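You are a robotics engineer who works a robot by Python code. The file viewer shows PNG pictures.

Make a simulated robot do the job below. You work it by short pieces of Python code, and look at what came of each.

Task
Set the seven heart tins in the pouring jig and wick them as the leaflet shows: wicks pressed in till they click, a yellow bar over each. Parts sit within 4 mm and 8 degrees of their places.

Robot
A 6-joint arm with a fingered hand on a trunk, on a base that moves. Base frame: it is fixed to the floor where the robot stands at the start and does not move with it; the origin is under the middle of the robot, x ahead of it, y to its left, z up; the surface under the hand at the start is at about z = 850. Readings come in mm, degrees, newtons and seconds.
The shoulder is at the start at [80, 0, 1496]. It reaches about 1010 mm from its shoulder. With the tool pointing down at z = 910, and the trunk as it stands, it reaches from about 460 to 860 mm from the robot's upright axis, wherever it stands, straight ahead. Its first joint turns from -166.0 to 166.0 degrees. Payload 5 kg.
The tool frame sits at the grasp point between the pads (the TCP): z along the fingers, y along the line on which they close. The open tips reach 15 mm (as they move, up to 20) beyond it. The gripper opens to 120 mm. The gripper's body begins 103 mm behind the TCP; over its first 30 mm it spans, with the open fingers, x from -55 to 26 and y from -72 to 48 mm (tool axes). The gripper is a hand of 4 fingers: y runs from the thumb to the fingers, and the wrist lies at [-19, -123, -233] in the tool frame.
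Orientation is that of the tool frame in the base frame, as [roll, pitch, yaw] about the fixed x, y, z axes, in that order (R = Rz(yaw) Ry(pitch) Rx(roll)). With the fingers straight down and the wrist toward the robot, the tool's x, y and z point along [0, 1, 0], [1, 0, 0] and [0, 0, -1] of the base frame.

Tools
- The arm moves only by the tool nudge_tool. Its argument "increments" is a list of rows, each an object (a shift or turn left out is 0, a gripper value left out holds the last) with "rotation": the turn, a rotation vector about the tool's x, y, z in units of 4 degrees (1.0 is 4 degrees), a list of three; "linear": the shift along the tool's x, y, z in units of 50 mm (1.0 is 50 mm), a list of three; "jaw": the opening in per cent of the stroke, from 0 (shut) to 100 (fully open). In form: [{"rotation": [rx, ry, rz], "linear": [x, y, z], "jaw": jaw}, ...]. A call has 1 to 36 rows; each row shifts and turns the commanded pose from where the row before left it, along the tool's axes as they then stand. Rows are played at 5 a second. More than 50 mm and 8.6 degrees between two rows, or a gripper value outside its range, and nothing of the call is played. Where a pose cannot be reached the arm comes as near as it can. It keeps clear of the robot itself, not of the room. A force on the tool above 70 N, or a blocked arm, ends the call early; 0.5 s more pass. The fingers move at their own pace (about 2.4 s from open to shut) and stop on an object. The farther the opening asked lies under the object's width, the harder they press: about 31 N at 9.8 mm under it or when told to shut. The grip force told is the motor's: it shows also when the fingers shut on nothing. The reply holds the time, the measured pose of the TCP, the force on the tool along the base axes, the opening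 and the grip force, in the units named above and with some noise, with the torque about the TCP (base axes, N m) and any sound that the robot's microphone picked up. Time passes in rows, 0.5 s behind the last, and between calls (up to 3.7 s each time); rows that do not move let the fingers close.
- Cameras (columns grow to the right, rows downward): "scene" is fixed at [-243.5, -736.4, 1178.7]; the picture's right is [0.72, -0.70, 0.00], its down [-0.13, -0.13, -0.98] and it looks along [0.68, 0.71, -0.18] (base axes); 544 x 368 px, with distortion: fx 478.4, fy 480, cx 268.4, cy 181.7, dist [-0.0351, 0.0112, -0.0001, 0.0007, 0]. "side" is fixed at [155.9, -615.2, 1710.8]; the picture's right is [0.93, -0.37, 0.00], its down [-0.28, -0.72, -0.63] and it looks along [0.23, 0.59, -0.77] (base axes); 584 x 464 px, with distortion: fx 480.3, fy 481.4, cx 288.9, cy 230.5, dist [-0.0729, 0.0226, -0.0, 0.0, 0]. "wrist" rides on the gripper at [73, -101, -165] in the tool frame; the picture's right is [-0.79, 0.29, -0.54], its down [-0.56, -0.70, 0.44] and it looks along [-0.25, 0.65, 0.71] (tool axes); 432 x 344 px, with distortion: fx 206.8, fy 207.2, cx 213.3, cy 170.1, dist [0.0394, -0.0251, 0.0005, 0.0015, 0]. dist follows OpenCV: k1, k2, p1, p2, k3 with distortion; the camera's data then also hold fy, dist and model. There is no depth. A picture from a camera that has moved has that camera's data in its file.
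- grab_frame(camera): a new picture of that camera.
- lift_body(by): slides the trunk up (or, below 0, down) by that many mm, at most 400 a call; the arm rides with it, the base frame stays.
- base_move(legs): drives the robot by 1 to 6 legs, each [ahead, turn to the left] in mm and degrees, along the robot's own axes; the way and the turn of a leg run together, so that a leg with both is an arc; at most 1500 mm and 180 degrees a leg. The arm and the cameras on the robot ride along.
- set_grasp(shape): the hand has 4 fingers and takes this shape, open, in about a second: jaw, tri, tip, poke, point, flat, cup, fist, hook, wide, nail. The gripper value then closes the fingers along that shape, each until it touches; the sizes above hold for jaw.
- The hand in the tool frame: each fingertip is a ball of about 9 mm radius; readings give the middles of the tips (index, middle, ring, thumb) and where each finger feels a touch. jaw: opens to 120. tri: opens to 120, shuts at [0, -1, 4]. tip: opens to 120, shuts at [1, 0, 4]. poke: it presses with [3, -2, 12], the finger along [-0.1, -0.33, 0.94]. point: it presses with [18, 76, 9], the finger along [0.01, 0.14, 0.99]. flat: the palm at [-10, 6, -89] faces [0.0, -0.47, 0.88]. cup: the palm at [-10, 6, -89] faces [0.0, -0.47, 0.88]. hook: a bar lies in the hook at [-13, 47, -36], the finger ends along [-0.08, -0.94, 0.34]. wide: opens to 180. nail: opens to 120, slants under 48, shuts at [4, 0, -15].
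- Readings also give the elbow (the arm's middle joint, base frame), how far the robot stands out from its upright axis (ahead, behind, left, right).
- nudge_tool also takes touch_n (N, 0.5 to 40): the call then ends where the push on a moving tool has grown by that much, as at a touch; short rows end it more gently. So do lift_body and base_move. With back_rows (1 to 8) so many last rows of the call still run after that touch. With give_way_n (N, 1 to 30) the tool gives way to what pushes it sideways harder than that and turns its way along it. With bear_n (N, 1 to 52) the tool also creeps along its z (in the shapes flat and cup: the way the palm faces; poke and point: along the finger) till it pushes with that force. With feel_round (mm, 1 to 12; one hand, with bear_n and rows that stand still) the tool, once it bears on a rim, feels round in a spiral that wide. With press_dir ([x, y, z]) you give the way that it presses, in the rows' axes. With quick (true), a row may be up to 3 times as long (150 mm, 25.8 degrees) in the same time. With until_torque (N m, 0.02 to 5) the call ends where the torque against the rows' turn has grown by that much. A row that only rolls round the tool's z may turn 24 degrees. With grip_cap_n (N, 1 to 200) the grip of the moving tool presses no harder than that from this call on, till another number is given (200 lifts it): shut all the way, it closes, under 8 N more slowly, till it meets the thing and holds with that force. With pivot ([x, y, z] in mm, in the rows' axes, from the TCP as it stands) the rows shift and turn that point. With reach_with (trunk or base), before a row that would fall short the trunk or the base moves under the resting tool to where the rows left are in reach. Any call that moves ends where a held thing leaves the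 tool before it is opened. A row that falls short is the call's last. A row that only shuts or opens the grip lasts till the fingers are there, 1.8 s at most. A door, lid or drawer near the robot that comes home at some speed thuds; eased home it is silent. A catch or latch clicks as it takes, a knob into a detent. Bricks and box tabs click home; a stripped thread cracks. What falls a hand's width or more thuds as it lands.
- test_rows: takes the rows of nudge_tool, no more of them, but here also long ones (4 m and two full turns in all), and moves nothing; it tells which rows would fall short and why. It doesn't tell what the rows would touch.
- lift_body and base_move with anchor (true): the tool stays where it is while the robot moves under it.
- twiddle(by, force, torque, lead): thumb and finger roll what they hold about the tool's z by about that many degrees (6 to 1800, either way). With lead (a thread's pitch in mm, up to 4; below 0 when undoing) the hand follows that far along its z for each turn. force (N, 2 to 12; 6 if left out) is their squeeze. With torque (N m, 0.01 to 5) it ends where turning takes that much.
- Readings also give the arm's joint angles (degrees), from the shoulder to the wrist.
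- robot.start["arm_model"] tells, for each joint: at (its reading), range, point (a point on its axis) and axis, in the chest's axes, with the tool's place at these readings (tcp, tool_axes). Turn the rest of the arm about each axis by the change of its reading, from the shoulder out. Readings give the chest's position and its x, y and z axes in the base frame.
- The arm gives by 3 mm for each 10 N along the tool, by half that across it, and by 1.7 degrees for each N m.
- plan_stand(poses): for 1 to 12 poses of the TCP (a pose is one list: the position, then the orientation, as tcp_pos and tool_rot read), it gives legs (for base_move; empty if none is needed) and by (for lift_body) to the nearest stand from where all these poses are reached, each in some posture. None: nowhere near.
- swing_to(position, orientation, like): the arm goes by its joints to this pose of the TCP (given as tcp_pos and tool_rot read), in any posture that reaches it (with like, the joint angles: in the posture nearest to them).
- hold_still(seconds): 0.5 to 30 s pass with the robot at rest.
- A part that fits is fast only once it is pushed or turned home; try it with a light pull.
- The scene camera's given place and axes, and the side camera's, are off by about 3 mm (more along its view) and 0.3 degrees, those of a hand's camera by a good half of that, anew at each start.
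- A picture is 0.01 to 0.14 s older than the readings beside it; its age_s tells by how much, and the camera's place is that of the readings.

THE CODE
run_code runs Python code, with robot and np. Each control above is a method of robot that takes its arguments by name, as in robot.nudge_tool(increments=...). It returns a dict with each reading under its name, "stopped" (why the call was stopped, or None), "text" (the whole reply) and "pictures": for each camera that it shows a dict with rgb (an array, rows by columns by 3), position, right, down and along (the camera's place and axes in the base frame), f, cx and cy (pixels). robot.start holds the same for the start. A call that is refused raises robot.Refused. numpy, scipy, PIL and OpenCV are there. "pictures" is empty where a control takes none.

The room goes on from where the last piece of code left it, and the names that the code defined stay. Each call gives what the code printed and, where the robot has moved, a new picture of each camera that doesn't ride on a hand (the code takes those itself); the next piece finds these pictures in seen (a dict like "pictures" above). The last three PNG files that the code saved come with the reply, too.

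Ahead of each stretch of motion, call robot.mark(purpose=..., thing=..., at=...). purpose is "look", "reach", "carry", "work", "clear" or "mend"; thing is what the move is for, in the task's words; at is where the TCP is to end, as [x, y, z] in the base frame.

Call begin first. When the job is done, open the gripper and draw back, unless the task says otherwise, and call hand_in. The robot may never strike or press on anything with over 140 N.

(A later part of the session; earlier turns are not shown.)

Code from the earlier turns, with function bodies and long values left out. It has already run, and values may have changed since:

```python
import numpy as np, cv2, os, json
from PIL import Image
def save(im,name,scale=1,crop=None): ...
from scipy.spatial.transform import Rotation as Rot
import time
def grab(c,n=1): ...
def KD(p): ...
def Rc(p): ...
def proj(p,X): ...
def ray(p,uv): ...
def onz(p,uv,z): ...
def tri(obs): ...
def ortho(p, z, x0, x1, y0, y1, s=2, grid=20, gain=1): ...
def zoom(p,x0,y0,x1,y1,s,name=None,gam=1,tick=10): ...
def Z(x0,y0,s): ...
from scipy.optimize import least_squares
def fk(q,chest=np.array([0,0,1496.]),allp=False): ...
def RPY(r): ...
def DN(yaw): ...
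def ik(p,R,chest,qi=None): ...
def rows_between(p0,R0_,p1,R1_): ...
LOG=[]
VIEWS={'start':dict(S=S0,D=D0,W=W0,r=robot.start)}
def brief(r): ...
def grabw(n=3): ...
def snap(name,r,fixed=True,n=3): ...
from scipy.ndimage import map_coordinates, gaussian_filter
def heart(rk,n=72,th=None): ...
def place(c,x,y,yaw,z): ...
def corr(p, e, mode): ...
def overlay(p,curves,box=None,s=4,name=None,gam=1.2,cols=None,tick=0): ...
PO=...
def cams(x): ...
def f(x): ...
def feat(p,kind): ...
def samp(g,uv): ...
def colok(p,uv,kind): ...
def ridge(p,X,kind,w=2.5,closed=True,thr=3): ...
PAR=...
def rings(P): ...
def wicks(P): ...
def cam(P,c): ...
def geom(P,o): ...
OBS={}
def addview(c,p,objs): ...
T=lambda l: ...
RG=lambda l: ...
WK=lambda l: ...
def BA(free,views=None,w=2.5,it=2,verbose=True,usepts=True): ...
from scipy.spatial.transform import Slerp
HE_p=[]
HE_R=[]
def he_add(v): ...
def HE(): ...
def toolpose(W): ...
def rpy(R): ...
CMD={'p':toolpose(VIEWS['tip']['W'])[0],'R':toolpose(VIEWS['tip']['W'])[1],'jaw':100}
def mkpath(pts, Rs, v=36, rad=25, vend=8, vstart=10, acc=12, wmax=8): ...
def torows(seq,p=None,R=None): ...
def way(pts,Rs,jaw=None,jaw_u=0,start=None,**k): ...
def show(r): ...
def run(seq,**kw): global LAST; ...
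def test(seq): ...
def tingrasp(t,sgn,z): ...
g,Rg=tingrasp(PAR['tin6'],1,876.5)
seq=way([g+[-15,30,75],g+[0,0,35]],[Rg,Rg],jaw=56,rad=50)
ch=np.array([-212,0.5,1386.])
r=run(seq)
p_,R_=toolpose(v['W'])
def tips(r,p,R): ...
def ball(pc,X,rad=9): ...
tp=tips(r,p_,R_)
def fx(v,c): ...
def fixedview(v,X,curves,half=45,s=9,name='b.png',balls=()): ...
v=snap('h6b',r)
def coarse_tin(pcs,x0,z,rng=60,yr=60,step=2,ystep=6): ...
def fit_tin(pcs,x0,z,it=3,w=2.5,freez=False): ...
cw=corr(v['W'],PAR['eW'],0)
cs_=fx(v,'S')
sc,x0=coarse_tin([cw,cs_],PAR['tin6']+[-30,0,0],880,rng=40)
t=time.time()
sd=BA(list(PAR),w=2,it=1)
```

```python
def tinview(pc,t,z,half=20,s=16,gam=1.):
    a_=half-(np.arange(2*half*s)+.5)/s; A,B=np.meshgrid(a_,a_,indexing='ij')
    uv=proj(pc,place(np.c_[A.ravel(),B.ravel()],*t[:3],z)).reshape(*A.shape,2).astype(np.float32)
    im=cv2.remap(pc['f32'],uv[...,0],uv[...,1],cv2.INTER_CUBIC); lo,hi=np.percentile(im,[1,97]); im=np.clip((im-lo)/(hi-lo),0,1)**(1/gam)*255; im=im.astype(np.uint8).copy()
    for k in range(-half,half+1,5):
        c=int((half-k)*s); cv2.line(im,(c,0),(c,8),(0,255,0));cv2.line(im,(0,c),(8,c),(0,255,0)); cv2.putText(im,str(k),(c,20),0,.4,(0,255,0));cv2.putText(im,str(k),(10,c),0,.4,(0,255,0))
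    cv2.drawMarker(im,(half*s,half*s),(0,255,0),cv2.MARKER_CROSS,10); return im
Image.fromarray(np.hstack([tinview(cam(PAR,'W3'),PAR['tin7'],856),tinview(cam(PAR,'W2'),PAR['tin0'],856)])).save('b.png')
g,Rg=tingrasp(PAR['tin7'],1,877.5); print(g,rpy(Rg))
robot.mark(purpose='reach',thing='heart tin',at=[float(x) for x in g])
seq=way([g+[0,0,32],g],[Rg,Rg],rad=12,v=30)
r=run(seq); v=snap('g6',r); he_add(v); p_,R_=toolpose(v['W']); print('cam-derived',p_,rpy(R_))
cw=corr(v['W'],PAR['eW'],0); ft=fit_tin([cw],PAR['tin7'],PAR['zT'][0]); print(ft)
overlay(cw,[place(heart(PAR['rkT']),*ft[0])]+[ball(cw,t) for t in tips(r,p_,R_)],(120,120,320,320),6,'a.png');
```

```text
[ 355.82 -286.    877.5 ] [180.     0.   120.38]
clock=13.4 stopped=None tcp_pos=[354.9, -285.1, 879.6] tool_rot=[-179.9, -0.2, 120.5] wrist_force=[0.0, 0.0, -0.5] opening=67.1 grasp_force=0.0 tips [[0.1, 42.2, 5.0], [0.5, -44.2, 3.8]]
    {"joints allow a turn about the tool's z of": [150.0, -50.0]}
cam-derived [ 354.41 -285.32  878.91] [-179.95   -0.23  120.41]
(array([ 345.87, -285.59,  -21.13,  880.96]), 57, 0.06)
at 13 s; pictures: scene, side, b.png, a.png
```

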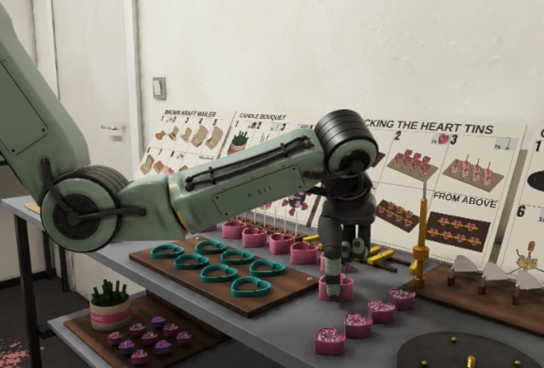

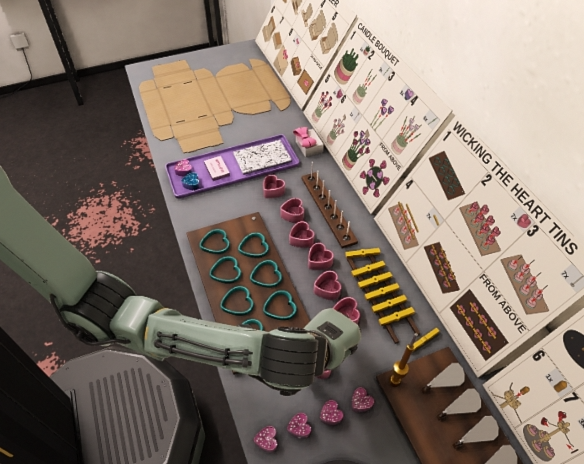

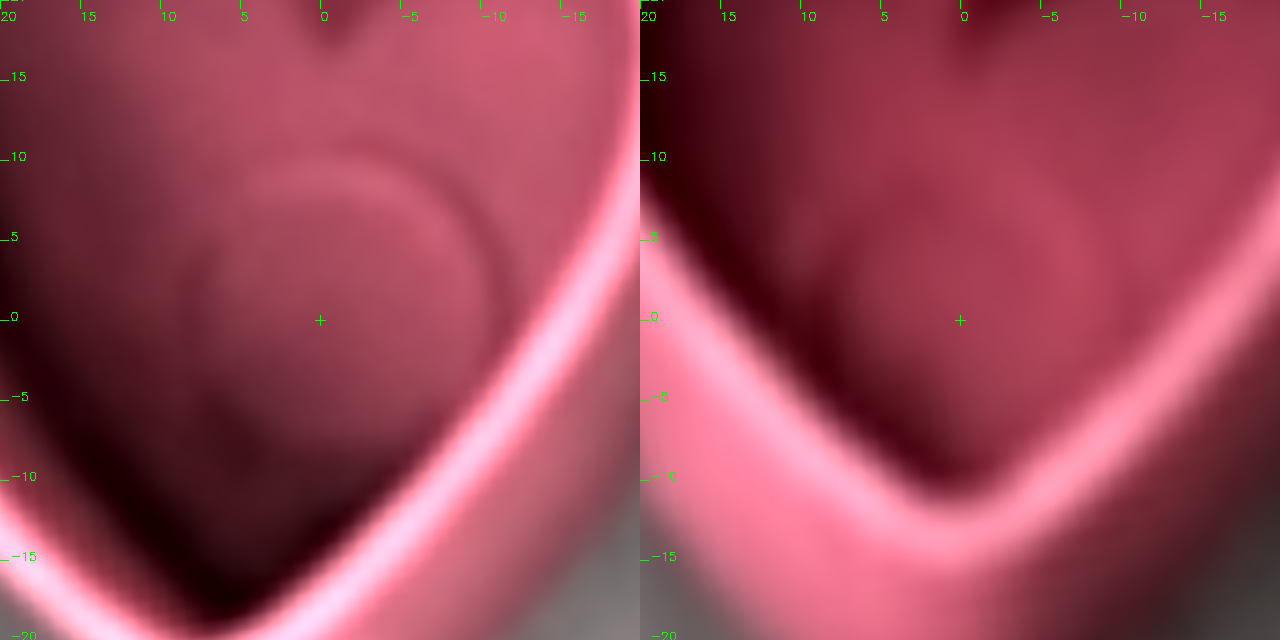

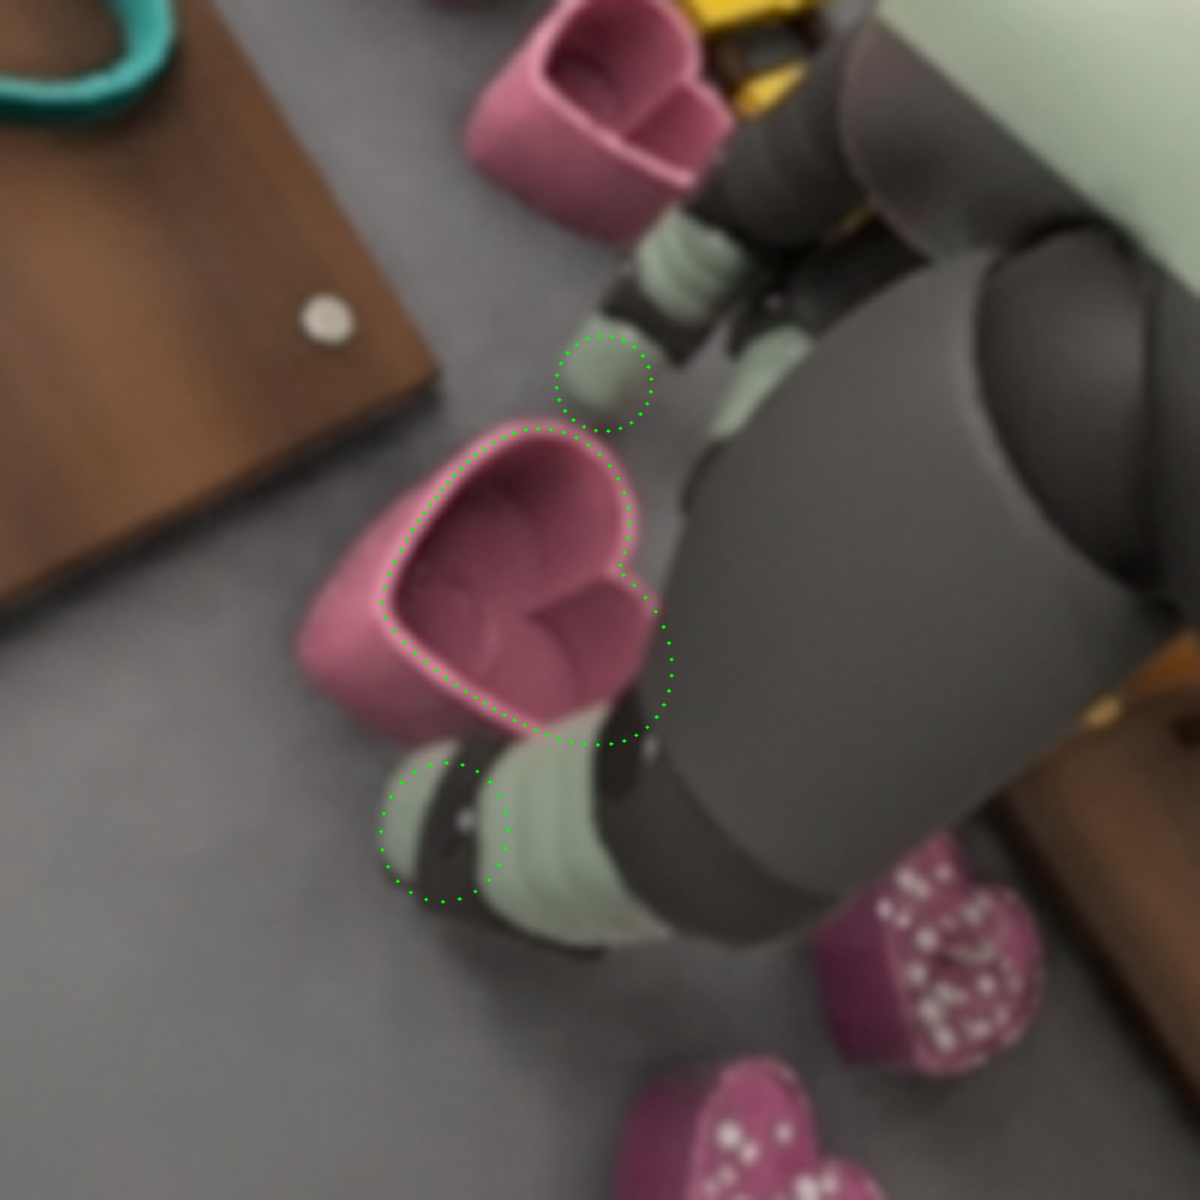

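```python
g2,Rg2=tingrasp(ft[0],1,877.5); gc=CMD['p']+(g2-p_); print(g2,gc)
r=run([(gc,Rg2,48),(gc,Rg2,0)],grip_cap_n=14)
v=snap('c6',r,fixed=False); he_add(v); p_,R_=toolpose(v['W']); print('cam-derived',p_,rpy(R_))
cw=corr(v['W'],PAR['eW'],0); ft=fit_tin([cw],ft[0][:3],PAR['zT'][0]); print(ft)
overlay(cw,[place(heart(PAR['rkT']),*ft[0])]+[ball(cw,t) for t in tips(r,p_,R_)],(120,120,320,320),5,'a.png');
def T4(p,R): M=np.eye(4);M[:3,:3]=R;M[:3,3]=p;return M
def Tyaw(x,y,yaw,z): return T4([x,y,z],Rot.from_euler('z',yaw,degrees=True).as_matrix())
INH=np.linalg.inv(T4(p_,R_))@Tyaw(*ft[0]); print(INH)
```

```text
[ 352.13 -284.76  877.5 ] [ 353.53 -285.44  876.09]
clock=15.3 stopped=None tcp_pos=[351.8, -285.5, 877.0] tool_rot=[-179.8, 0.0, 121.1] wrist_force=[-0.4, 0.9, -0.2] opening=45.3 grasp_force=13.8 tips [[0.0, 31.5, 5.4], [0.1, -34.2, 3.3]]
    {'touch': [[1.6, 24.7, 4.8], None, None, [0.1, -27.5, 4.4]], "joints allow a turn about the tool's z of": [160.0, -50.0]}
cam-derived [ 352.   -284.82  876.48] [-179.9    -0.14  120.99]
(array([ 346.36, -285.05,  -20.92,  880.96]), 49, 0.06)
[[-0.79  0.62  0.    2.71]
 [ 0.62  0.79 -0.   -4.96]
 [-0.    0.   -1.   -4.47]
 [ 0.    0.    0.    1.  ]]
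at 15 s; pictures: scene, side, a.png
```

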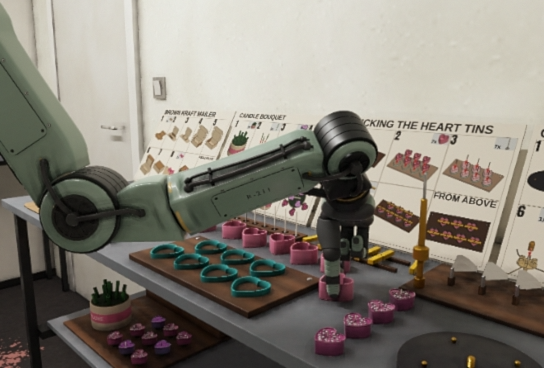

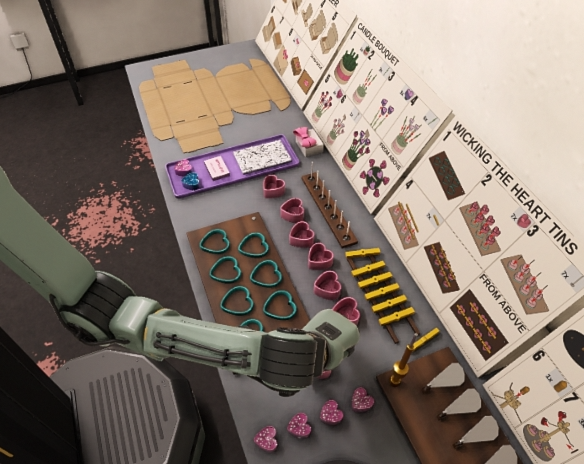

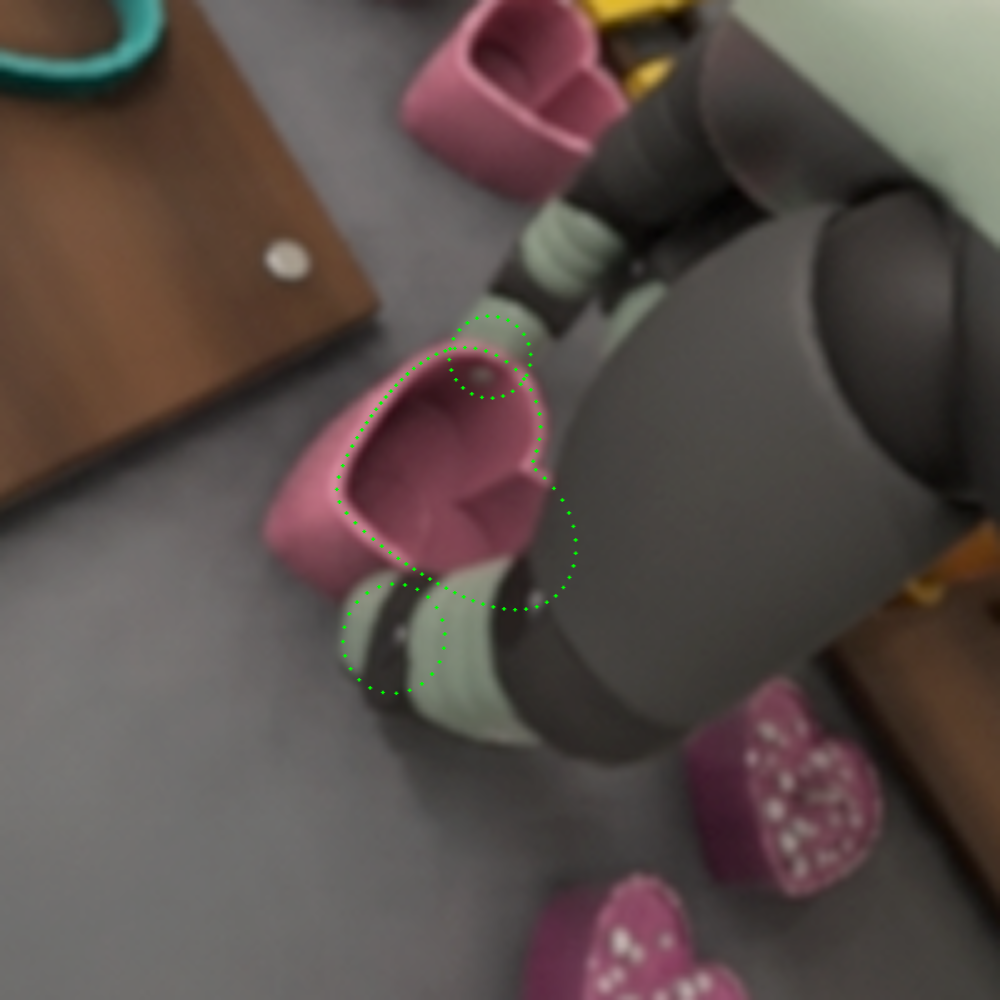

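```python
HT=29.
def tin_target(i,INH,zrim):
    x,y,yaw=rings(PAR)[i]; M=Tyaw(x,y,yaw,zrim)@np.linalg.inv(INH); return M[:3,3],M[:3,:3]
ZS=891.
pt,Rt=tin_target(2,INH,ZS); print(pt,rpy(Rt))
robot.mark(purpose='carry',thing='heart tin',at=[float(x) for x in pt])
seq=way([CMD['p']+[0,0,42],pt+[0,0,36],pt+[0,0,18]],[CMD['R'],Rt,Rt],rad=[20,14])
test(seq)
r=run(seq,grip_cap_n=8); v=snap('p6',r); he_add(v); p_,R_=toolpose(v['W']); print('cam-derived',p_,rpy(R_),'cmd',CMD['p'])
cw=corr(v['W'],PAR['eW'],0)
def yawof(M): return np.degrees(np.arctan2(M[1,0],M[0,0]))
M=T4(p_,R_)@INH; x0=np.r_[M[:2,3],yawof(M)]; print('pred',x0,M[2,3])
ft=fit_tin([cw],x0,M[2,3]); print(ft, fit_tin([fx(v,'S')],x0,M[2,3],freez=True),fit_tin([cw,fx(v,'S')],x0,M[2,3],freez=True))
cv=[place(heart(PAR['rkT']),*ft[0]),place(heart(PAR['rkT']+1.3),*ft[0][:3],ft[0][3]-HT)]+[geom(PAR,o) for o in RG(range(7))]
overlay(cw,cv,(40,60,320,344),5,'a.png');
fixedview(v,M[:3,3],cv)
```

```text
[ 327.46 -147.3   886.52] [-179.9    -0.14  141.94]
9 every row is in reach
fingertips at the last pose, as now bent (base frame): [[345.0, -123.0, 899.0], [333.0, -157.0, 968.0], [348.0, -174.0, 976.0], [305.0, -174.0, 901.0]]
clock=17.5 stopped=None tcp_pos=[329.0, -145.8, 902.4] tool_rot=[-179.9, -0.5, 142.0] wrist_force=[-0.8, 0.5, 0.1] opening=45.8 grasp_force=8.6 tips [[0.0, 31.5, 5.4], [0.5, -34.8, 3.8]]
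    {'touch': [[1.6, 25.1, 4.4], None, None, [-0.1, -27.8, 4.1]], "joints allow a turn about the tool's z of": [140.0, -10.0]}
cam-derived [ 327.83 -146.55  902.64] [-179.91   -0.42  142.02] cmd [ 327.46 -147.3   904.52]
pred [ 322.67 -148.81    0.11] 907.1326297597847
(array([ 322.16, -149.36,    0.19,  907.13]), 50, 0.07) (array([ 324.92, -147.71,   -1.04,  906.53]), 47, 0.09) (array([ 322.34, -149.39,    0.46,  907.01]), 96, 0.18)
at 18 s; pictures: scene, side, a.png, b.png
```

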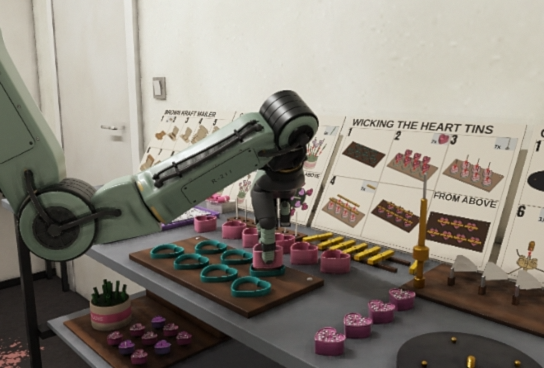

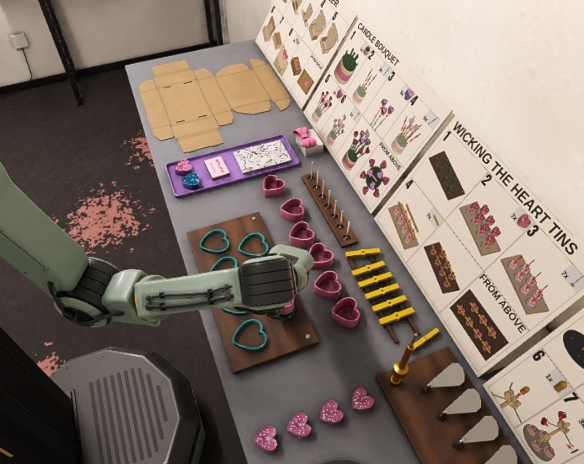

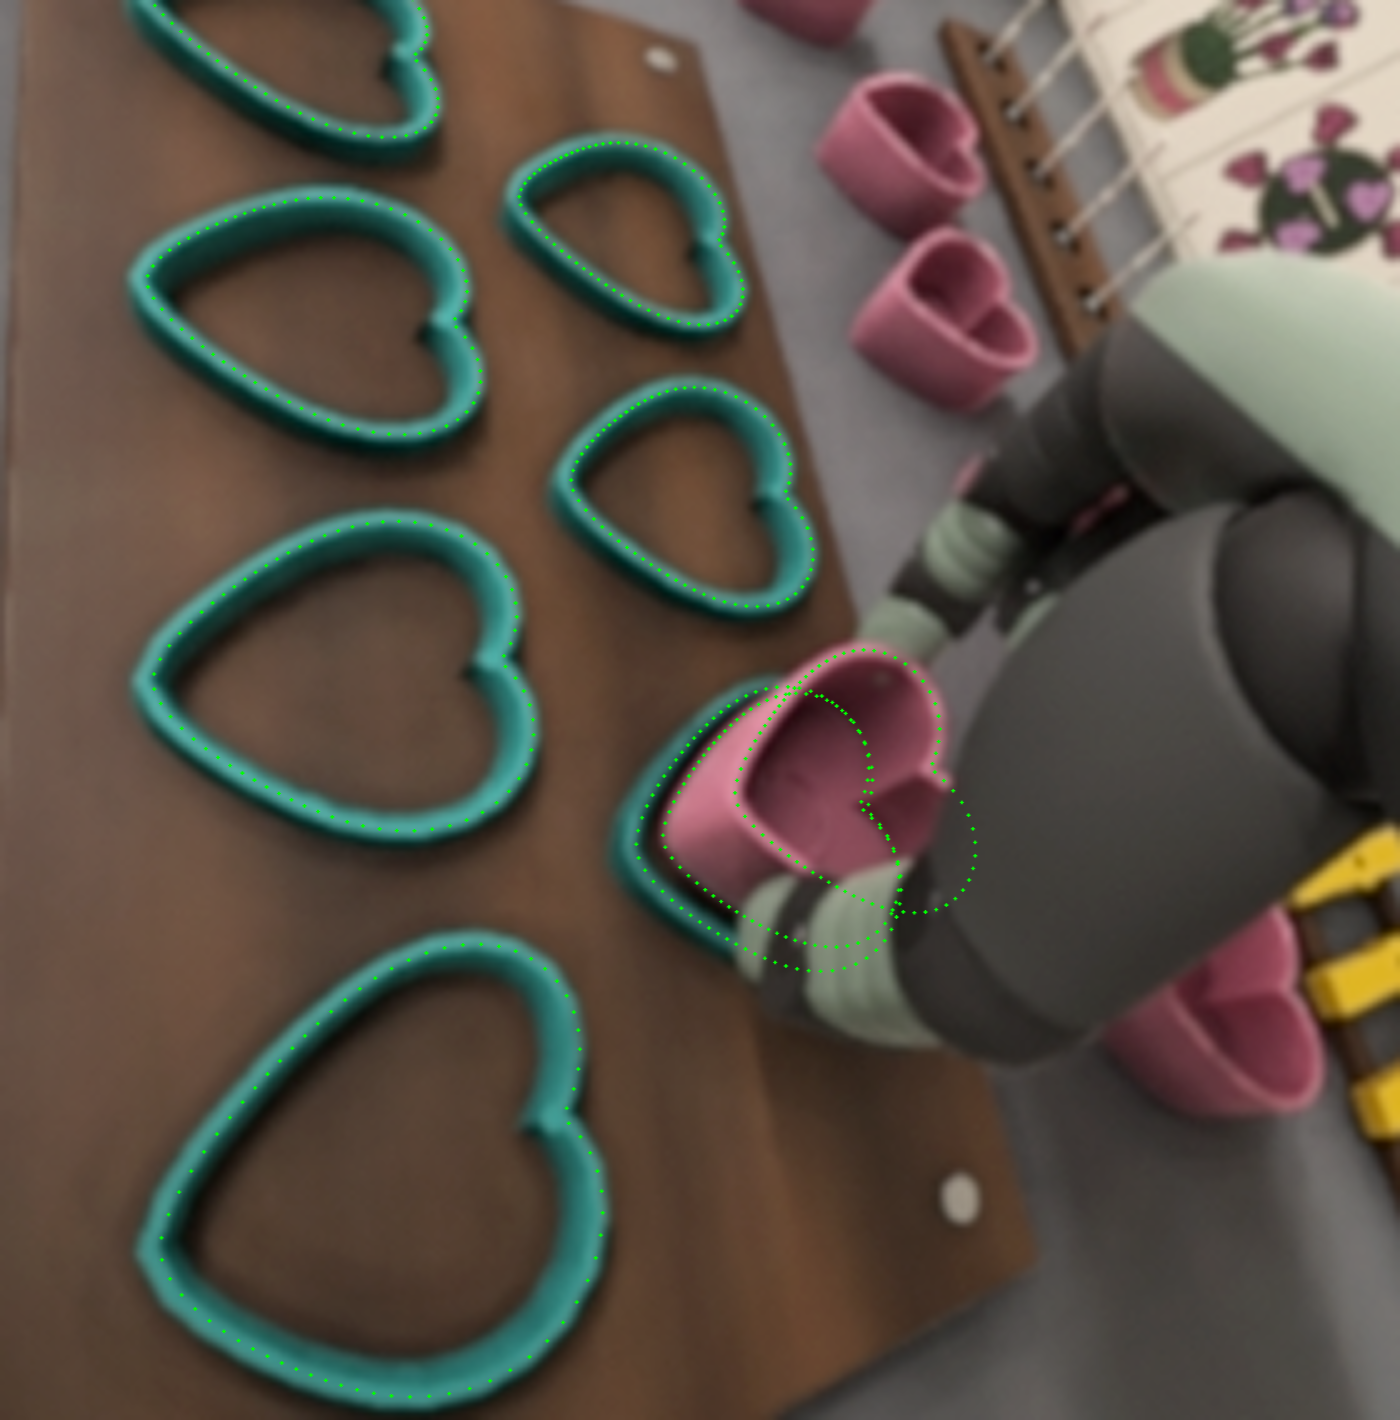

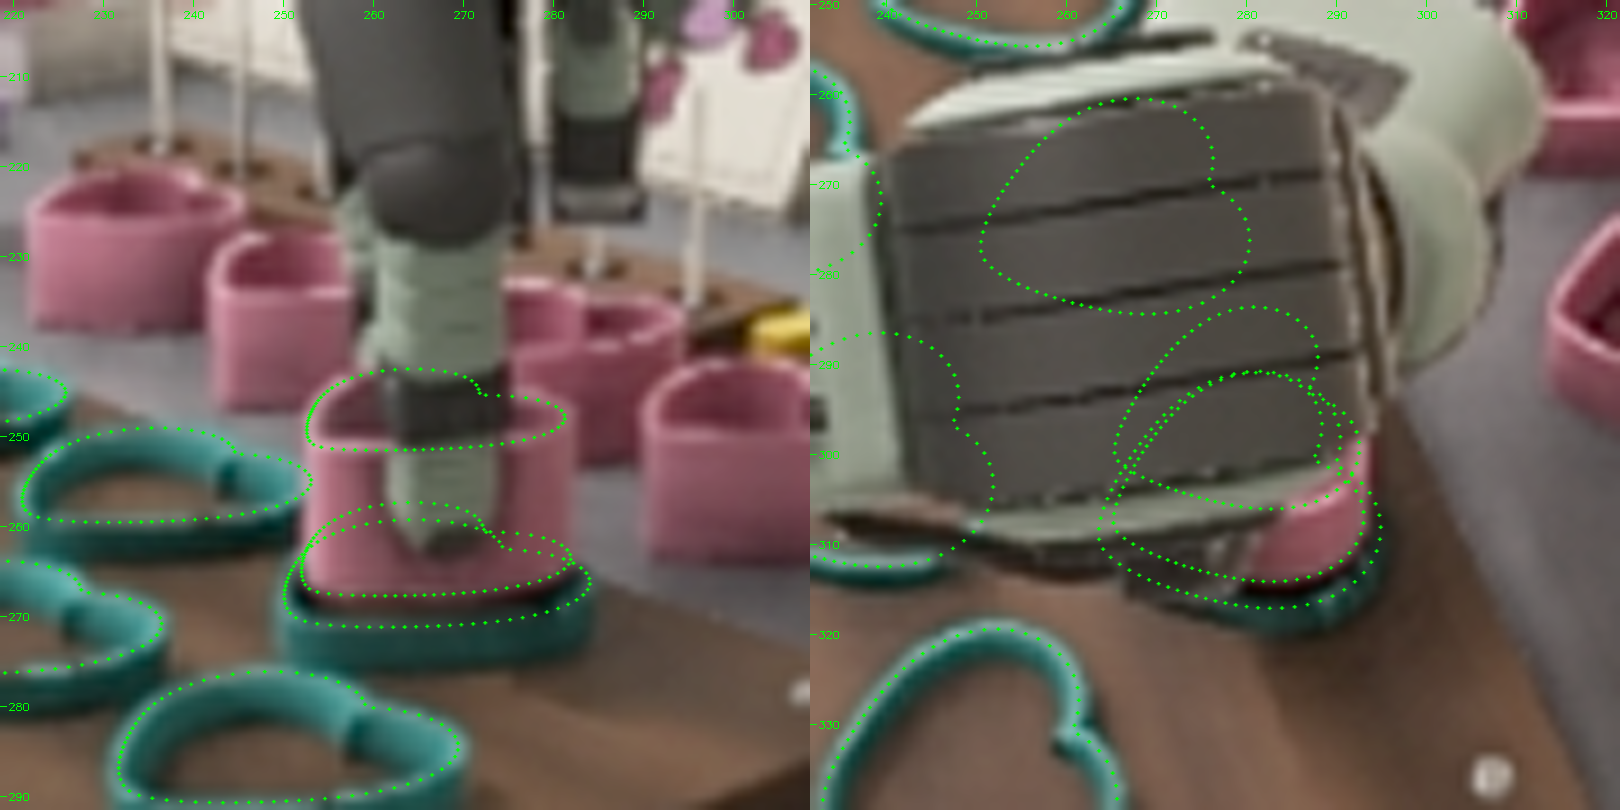

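```python
addview('W4',v['W'],T([1,2])+RG([0,1,3,4,5,6])+WK(range(3,7)))
p0_=CMD['p']+[-.4,-.3,0]
seq=[(p0_+[0,0,-dz],CMD['R'],None) for dz in (4,8.5,12.5,14.5,16,17.2,18.4,19.6)]
r=run(seq,touch_n=3); print(r['text'])
v=snap('d6',r); he_add(v); p_,R_=toolpose(v['W']); print('cam-derived',p_,rpy(R_),'cmd',CMD['p'])
cw=corr(v['W'],PAR['eW'],0);M=T4(p_,R_)@INH; x0=np.r_[M[:2,3],yawof(M)]; print('pred',x0,M[2,3])
ft=fit_tin([cw,fx(v,'S')],x0,M[2,3],freez=True); print(ft)
cv=[place(heart(PAR['rkT']),*ft[0])]
overlay(cw,cv,(120,120,320,320),5,'a.png');fixedview(v,M[:3,3],cv)
```

```text
clock=19.4 stopped=stopped in row 7: the force on the tool changed by as much as was asked; the commanded pose now lies on the row's line, as far along as the tool got tcp_pos=[325.3, -147.3, 889.3] tool_rot=[-179.8, -0.3, 141.9] wrist_force=[0.2, -0.2, 0.7] opening=45.9 grasp_force=7.7 tips [[0.0, 31.5, 5.4], [0.5, -34.8, 3.8]]
    {'touch': [[0.2, 24.8, 4.4], None, None, [0.8, -28.0, 3.7]], "joints allow a turn about the tool's z of": [150.0, -10.0], 'stopped in row 7': "the force on the tool changed by as much as was asked; the commanded pose now lies on the row's line, as far along as the tool got"}
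clock: 19.4
tcp_pos: [325.3, -147.3, 889.3]
tool_rot: [-179.8, -0.3, 141.9]
wrist_force: [0.2, -0.2, 0.7]
ft_torque: [-0.04, 0.04, -0.01]
opening: 45.9
grasp_force: 7.7
shape: tip
fingertips: [[0.0, 31.5, 5.4], [-11.3, -2.6, -68.5], [-32.5, -5.1, -78.5], [0.5, -34.8, 3.8]]
touch: [[0.2, 24.8, 4.4], -, -, [0.8, -28.0, 3.7]]
joint angles: [32.5, 16.5, 0.0, 99.7, 38.9, -107.8, -69.4]
elbow: [-3.8, -83.4, 1008.6]
joints allow a turn about the tool's z of: [150.0, -10.0]
trunk travel left (down, up): [-665.0, 175.0]
robot x, y, heading: [-211.7, 0.4, -0.1]
stands out: [610.0, 296.0, 338.0, 338.0]
chest position: [-212.7, -0.5, 1385.4]
chest axes: [[1.0, -0.0014, 0.0001], [0.0014, 1.0, 0.0], [-0.0001, 0.0, 1.0]]
stopped in row 7: the force on the tool changed by as much as was asked; the commanded pose now lies on the row's line, as far along as the tool got
cam-derived [ 327.33 -148.09  887.38] [-179.91   -0.37  141.94] cmd [ 327.06 -147.6   884.92]
pred [ 322.17 -150.33    0.04] 891.8732886716559
(array([ 321.06, -151.09,    0.33,  893.16]), 86, 0.16)
at 19 s; pictures: scene, side, a.png, b.png
```

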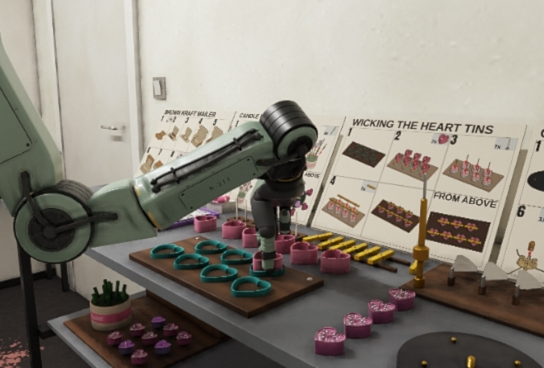

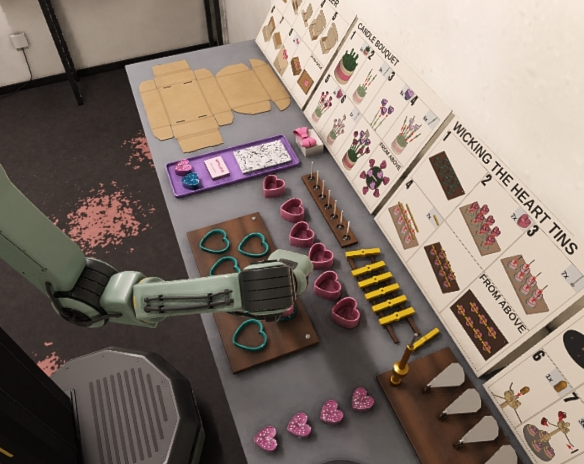

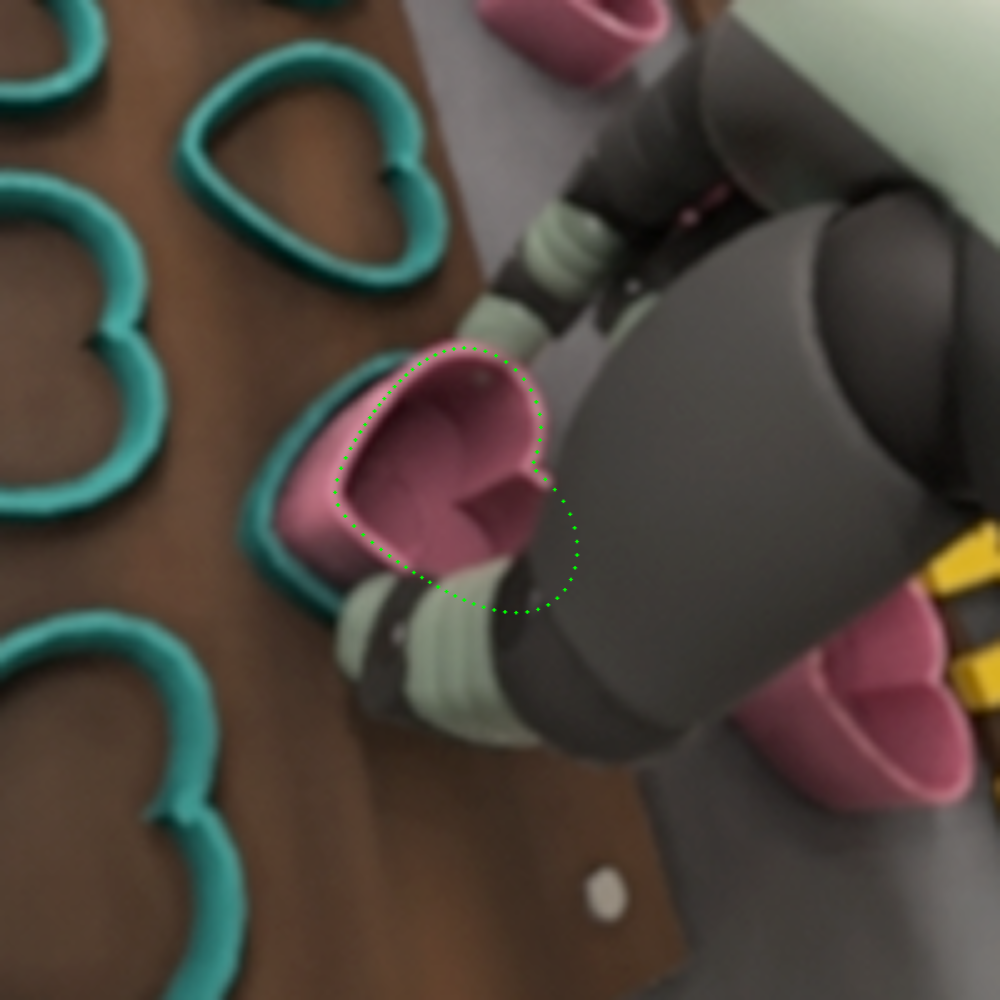

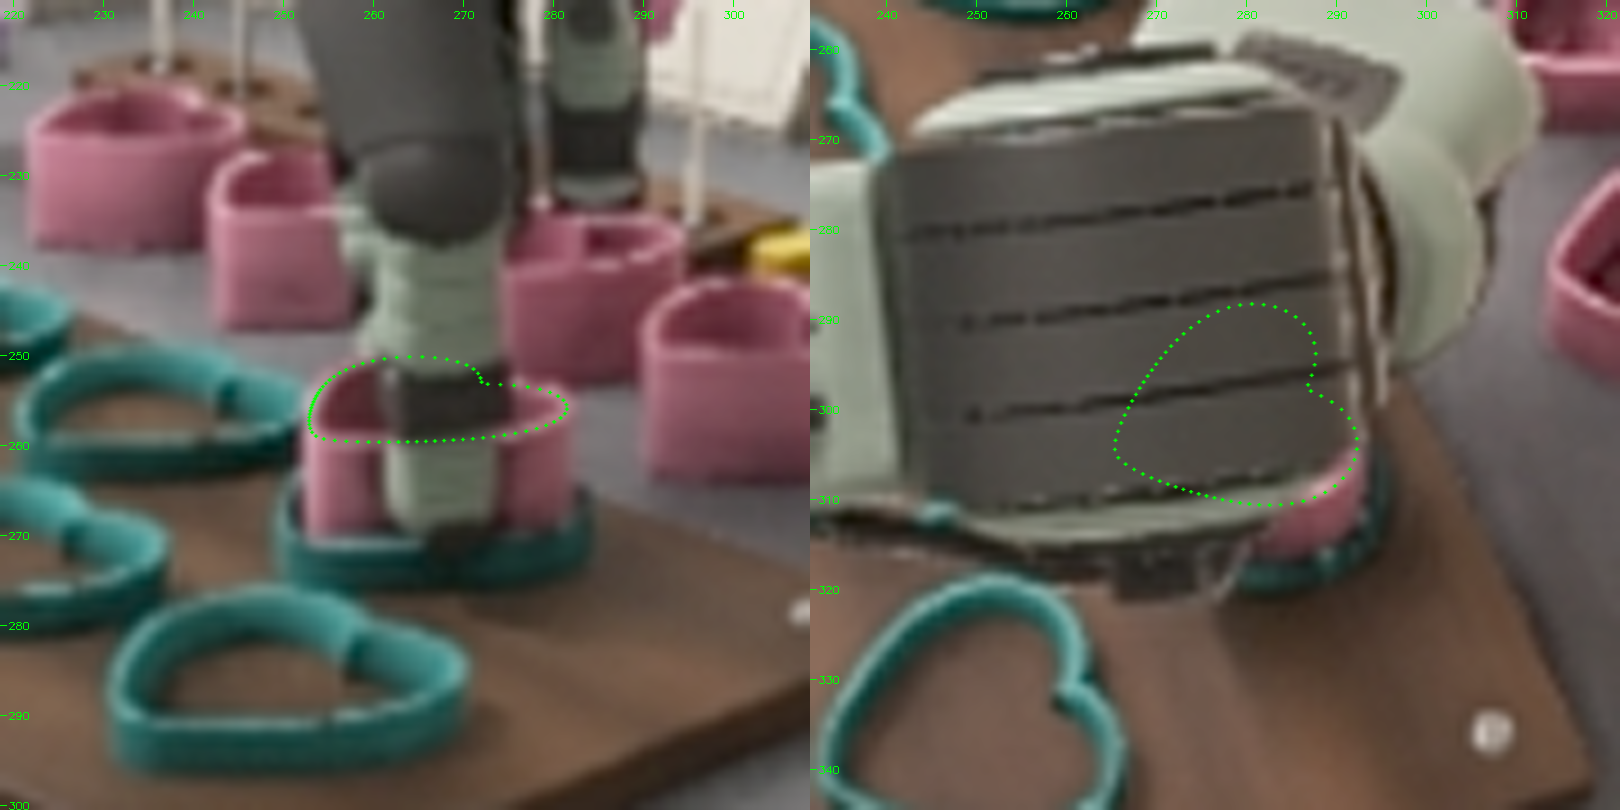

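```python
CMD['p']=p_.copy()
addview('W5',v['W'],RG([1,5,6]))
def look(name,r,fixed=False,n=3):
    v=snap(name,r,fixed,n); he_add(v); p_,R_=toolpose(v['W']); v['p']=p_;v['R']=R_; v['cw']=corr(v['W'],PAR['eW'],0)
    print(name,'at',p_,rpy(R_),'off cmd',p_-CMD['p']); return v
ZG=879.
def tin_approach(k,sgn=-1):
    g,Rg=tingrasp(PAR['tin%d'%k],sgn,ZG)
    robot.mark(purpose='clear',thing='heart tin',at=[float(x) for x in CMD['p']+[0,0,40]])
    rel=[(CMD['p'],CMD['R'],54)]
    seq=rel+way([CMD['p']+[0,0,44],g+[0,0,52],g+[0,0,26]],[CMD['R'],Rg,Rg],rad=[18,18])
    return g,Rg,seq
g,Rg,seq=tin_approach(5); test(seq)
robot.mark(purpose='reach',thing='heart tin',at=[float(x) for x in g])
r=run(seq); v=look('h5',r,True)
ft=fit_tin([v['cw']],PAR['tin5'],PAR['zT'][0]); print(ft,PAR['tin5'])
fs=fit_tin([fx(v,'S'),fx(v,'D')],rings(PAR)[2],891.5,freez=True); print('set',fs,rings(PAR)[2])
cv=[geom(PAR,o) for o in T(range(6))+RG(range(7))+WK(range(7))]
overlay(v['cw'],cv,None,4,'a.png');fixedview(v,np.r_[rings(PAR)[2][:2],880],[place(heart(PAR['rkT']),*fs[0])])
```

```text
21 every row is in reach
fingertips at the last pose, as now bent (base frame): [[455.0, -243.0, 902.0], [431.0, -216.0, 976.0], [410.0, -224.0, 985.0], [428.0, -183.0, 903.0]]
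clock=25.1 stopped=None tcp_pos=[443.4, -213.9, 905.9] tool_rot=[-179.8, 0.1, 23.7] wrist_force=[0.5, 0.0, -0.1] opening=64.9 grasp_force=0.1 tips [[-0.9, 41.2, 4.1], [-0.2, -43.5, 3.9]]
    {"joints allow a turn about the tool's z of": [60.0, -170.0]}
h5 at [ 443.57 -215.23  906.05] [-179.92    0.     23.79] off cmd [-0.08  0.08  1.05]
(array([ 440.52, -211.89,  -14.33,  880.96]), 60, 0.09) [ 440.32 -210.45  -14.32]
set (array([ 322.  , -150.11,   -0.19,  892.93]), 137, 0.11) [ 322.28 -149.53    0.04]
at 25 s; pictures: scene, side, a.png, b.png
```

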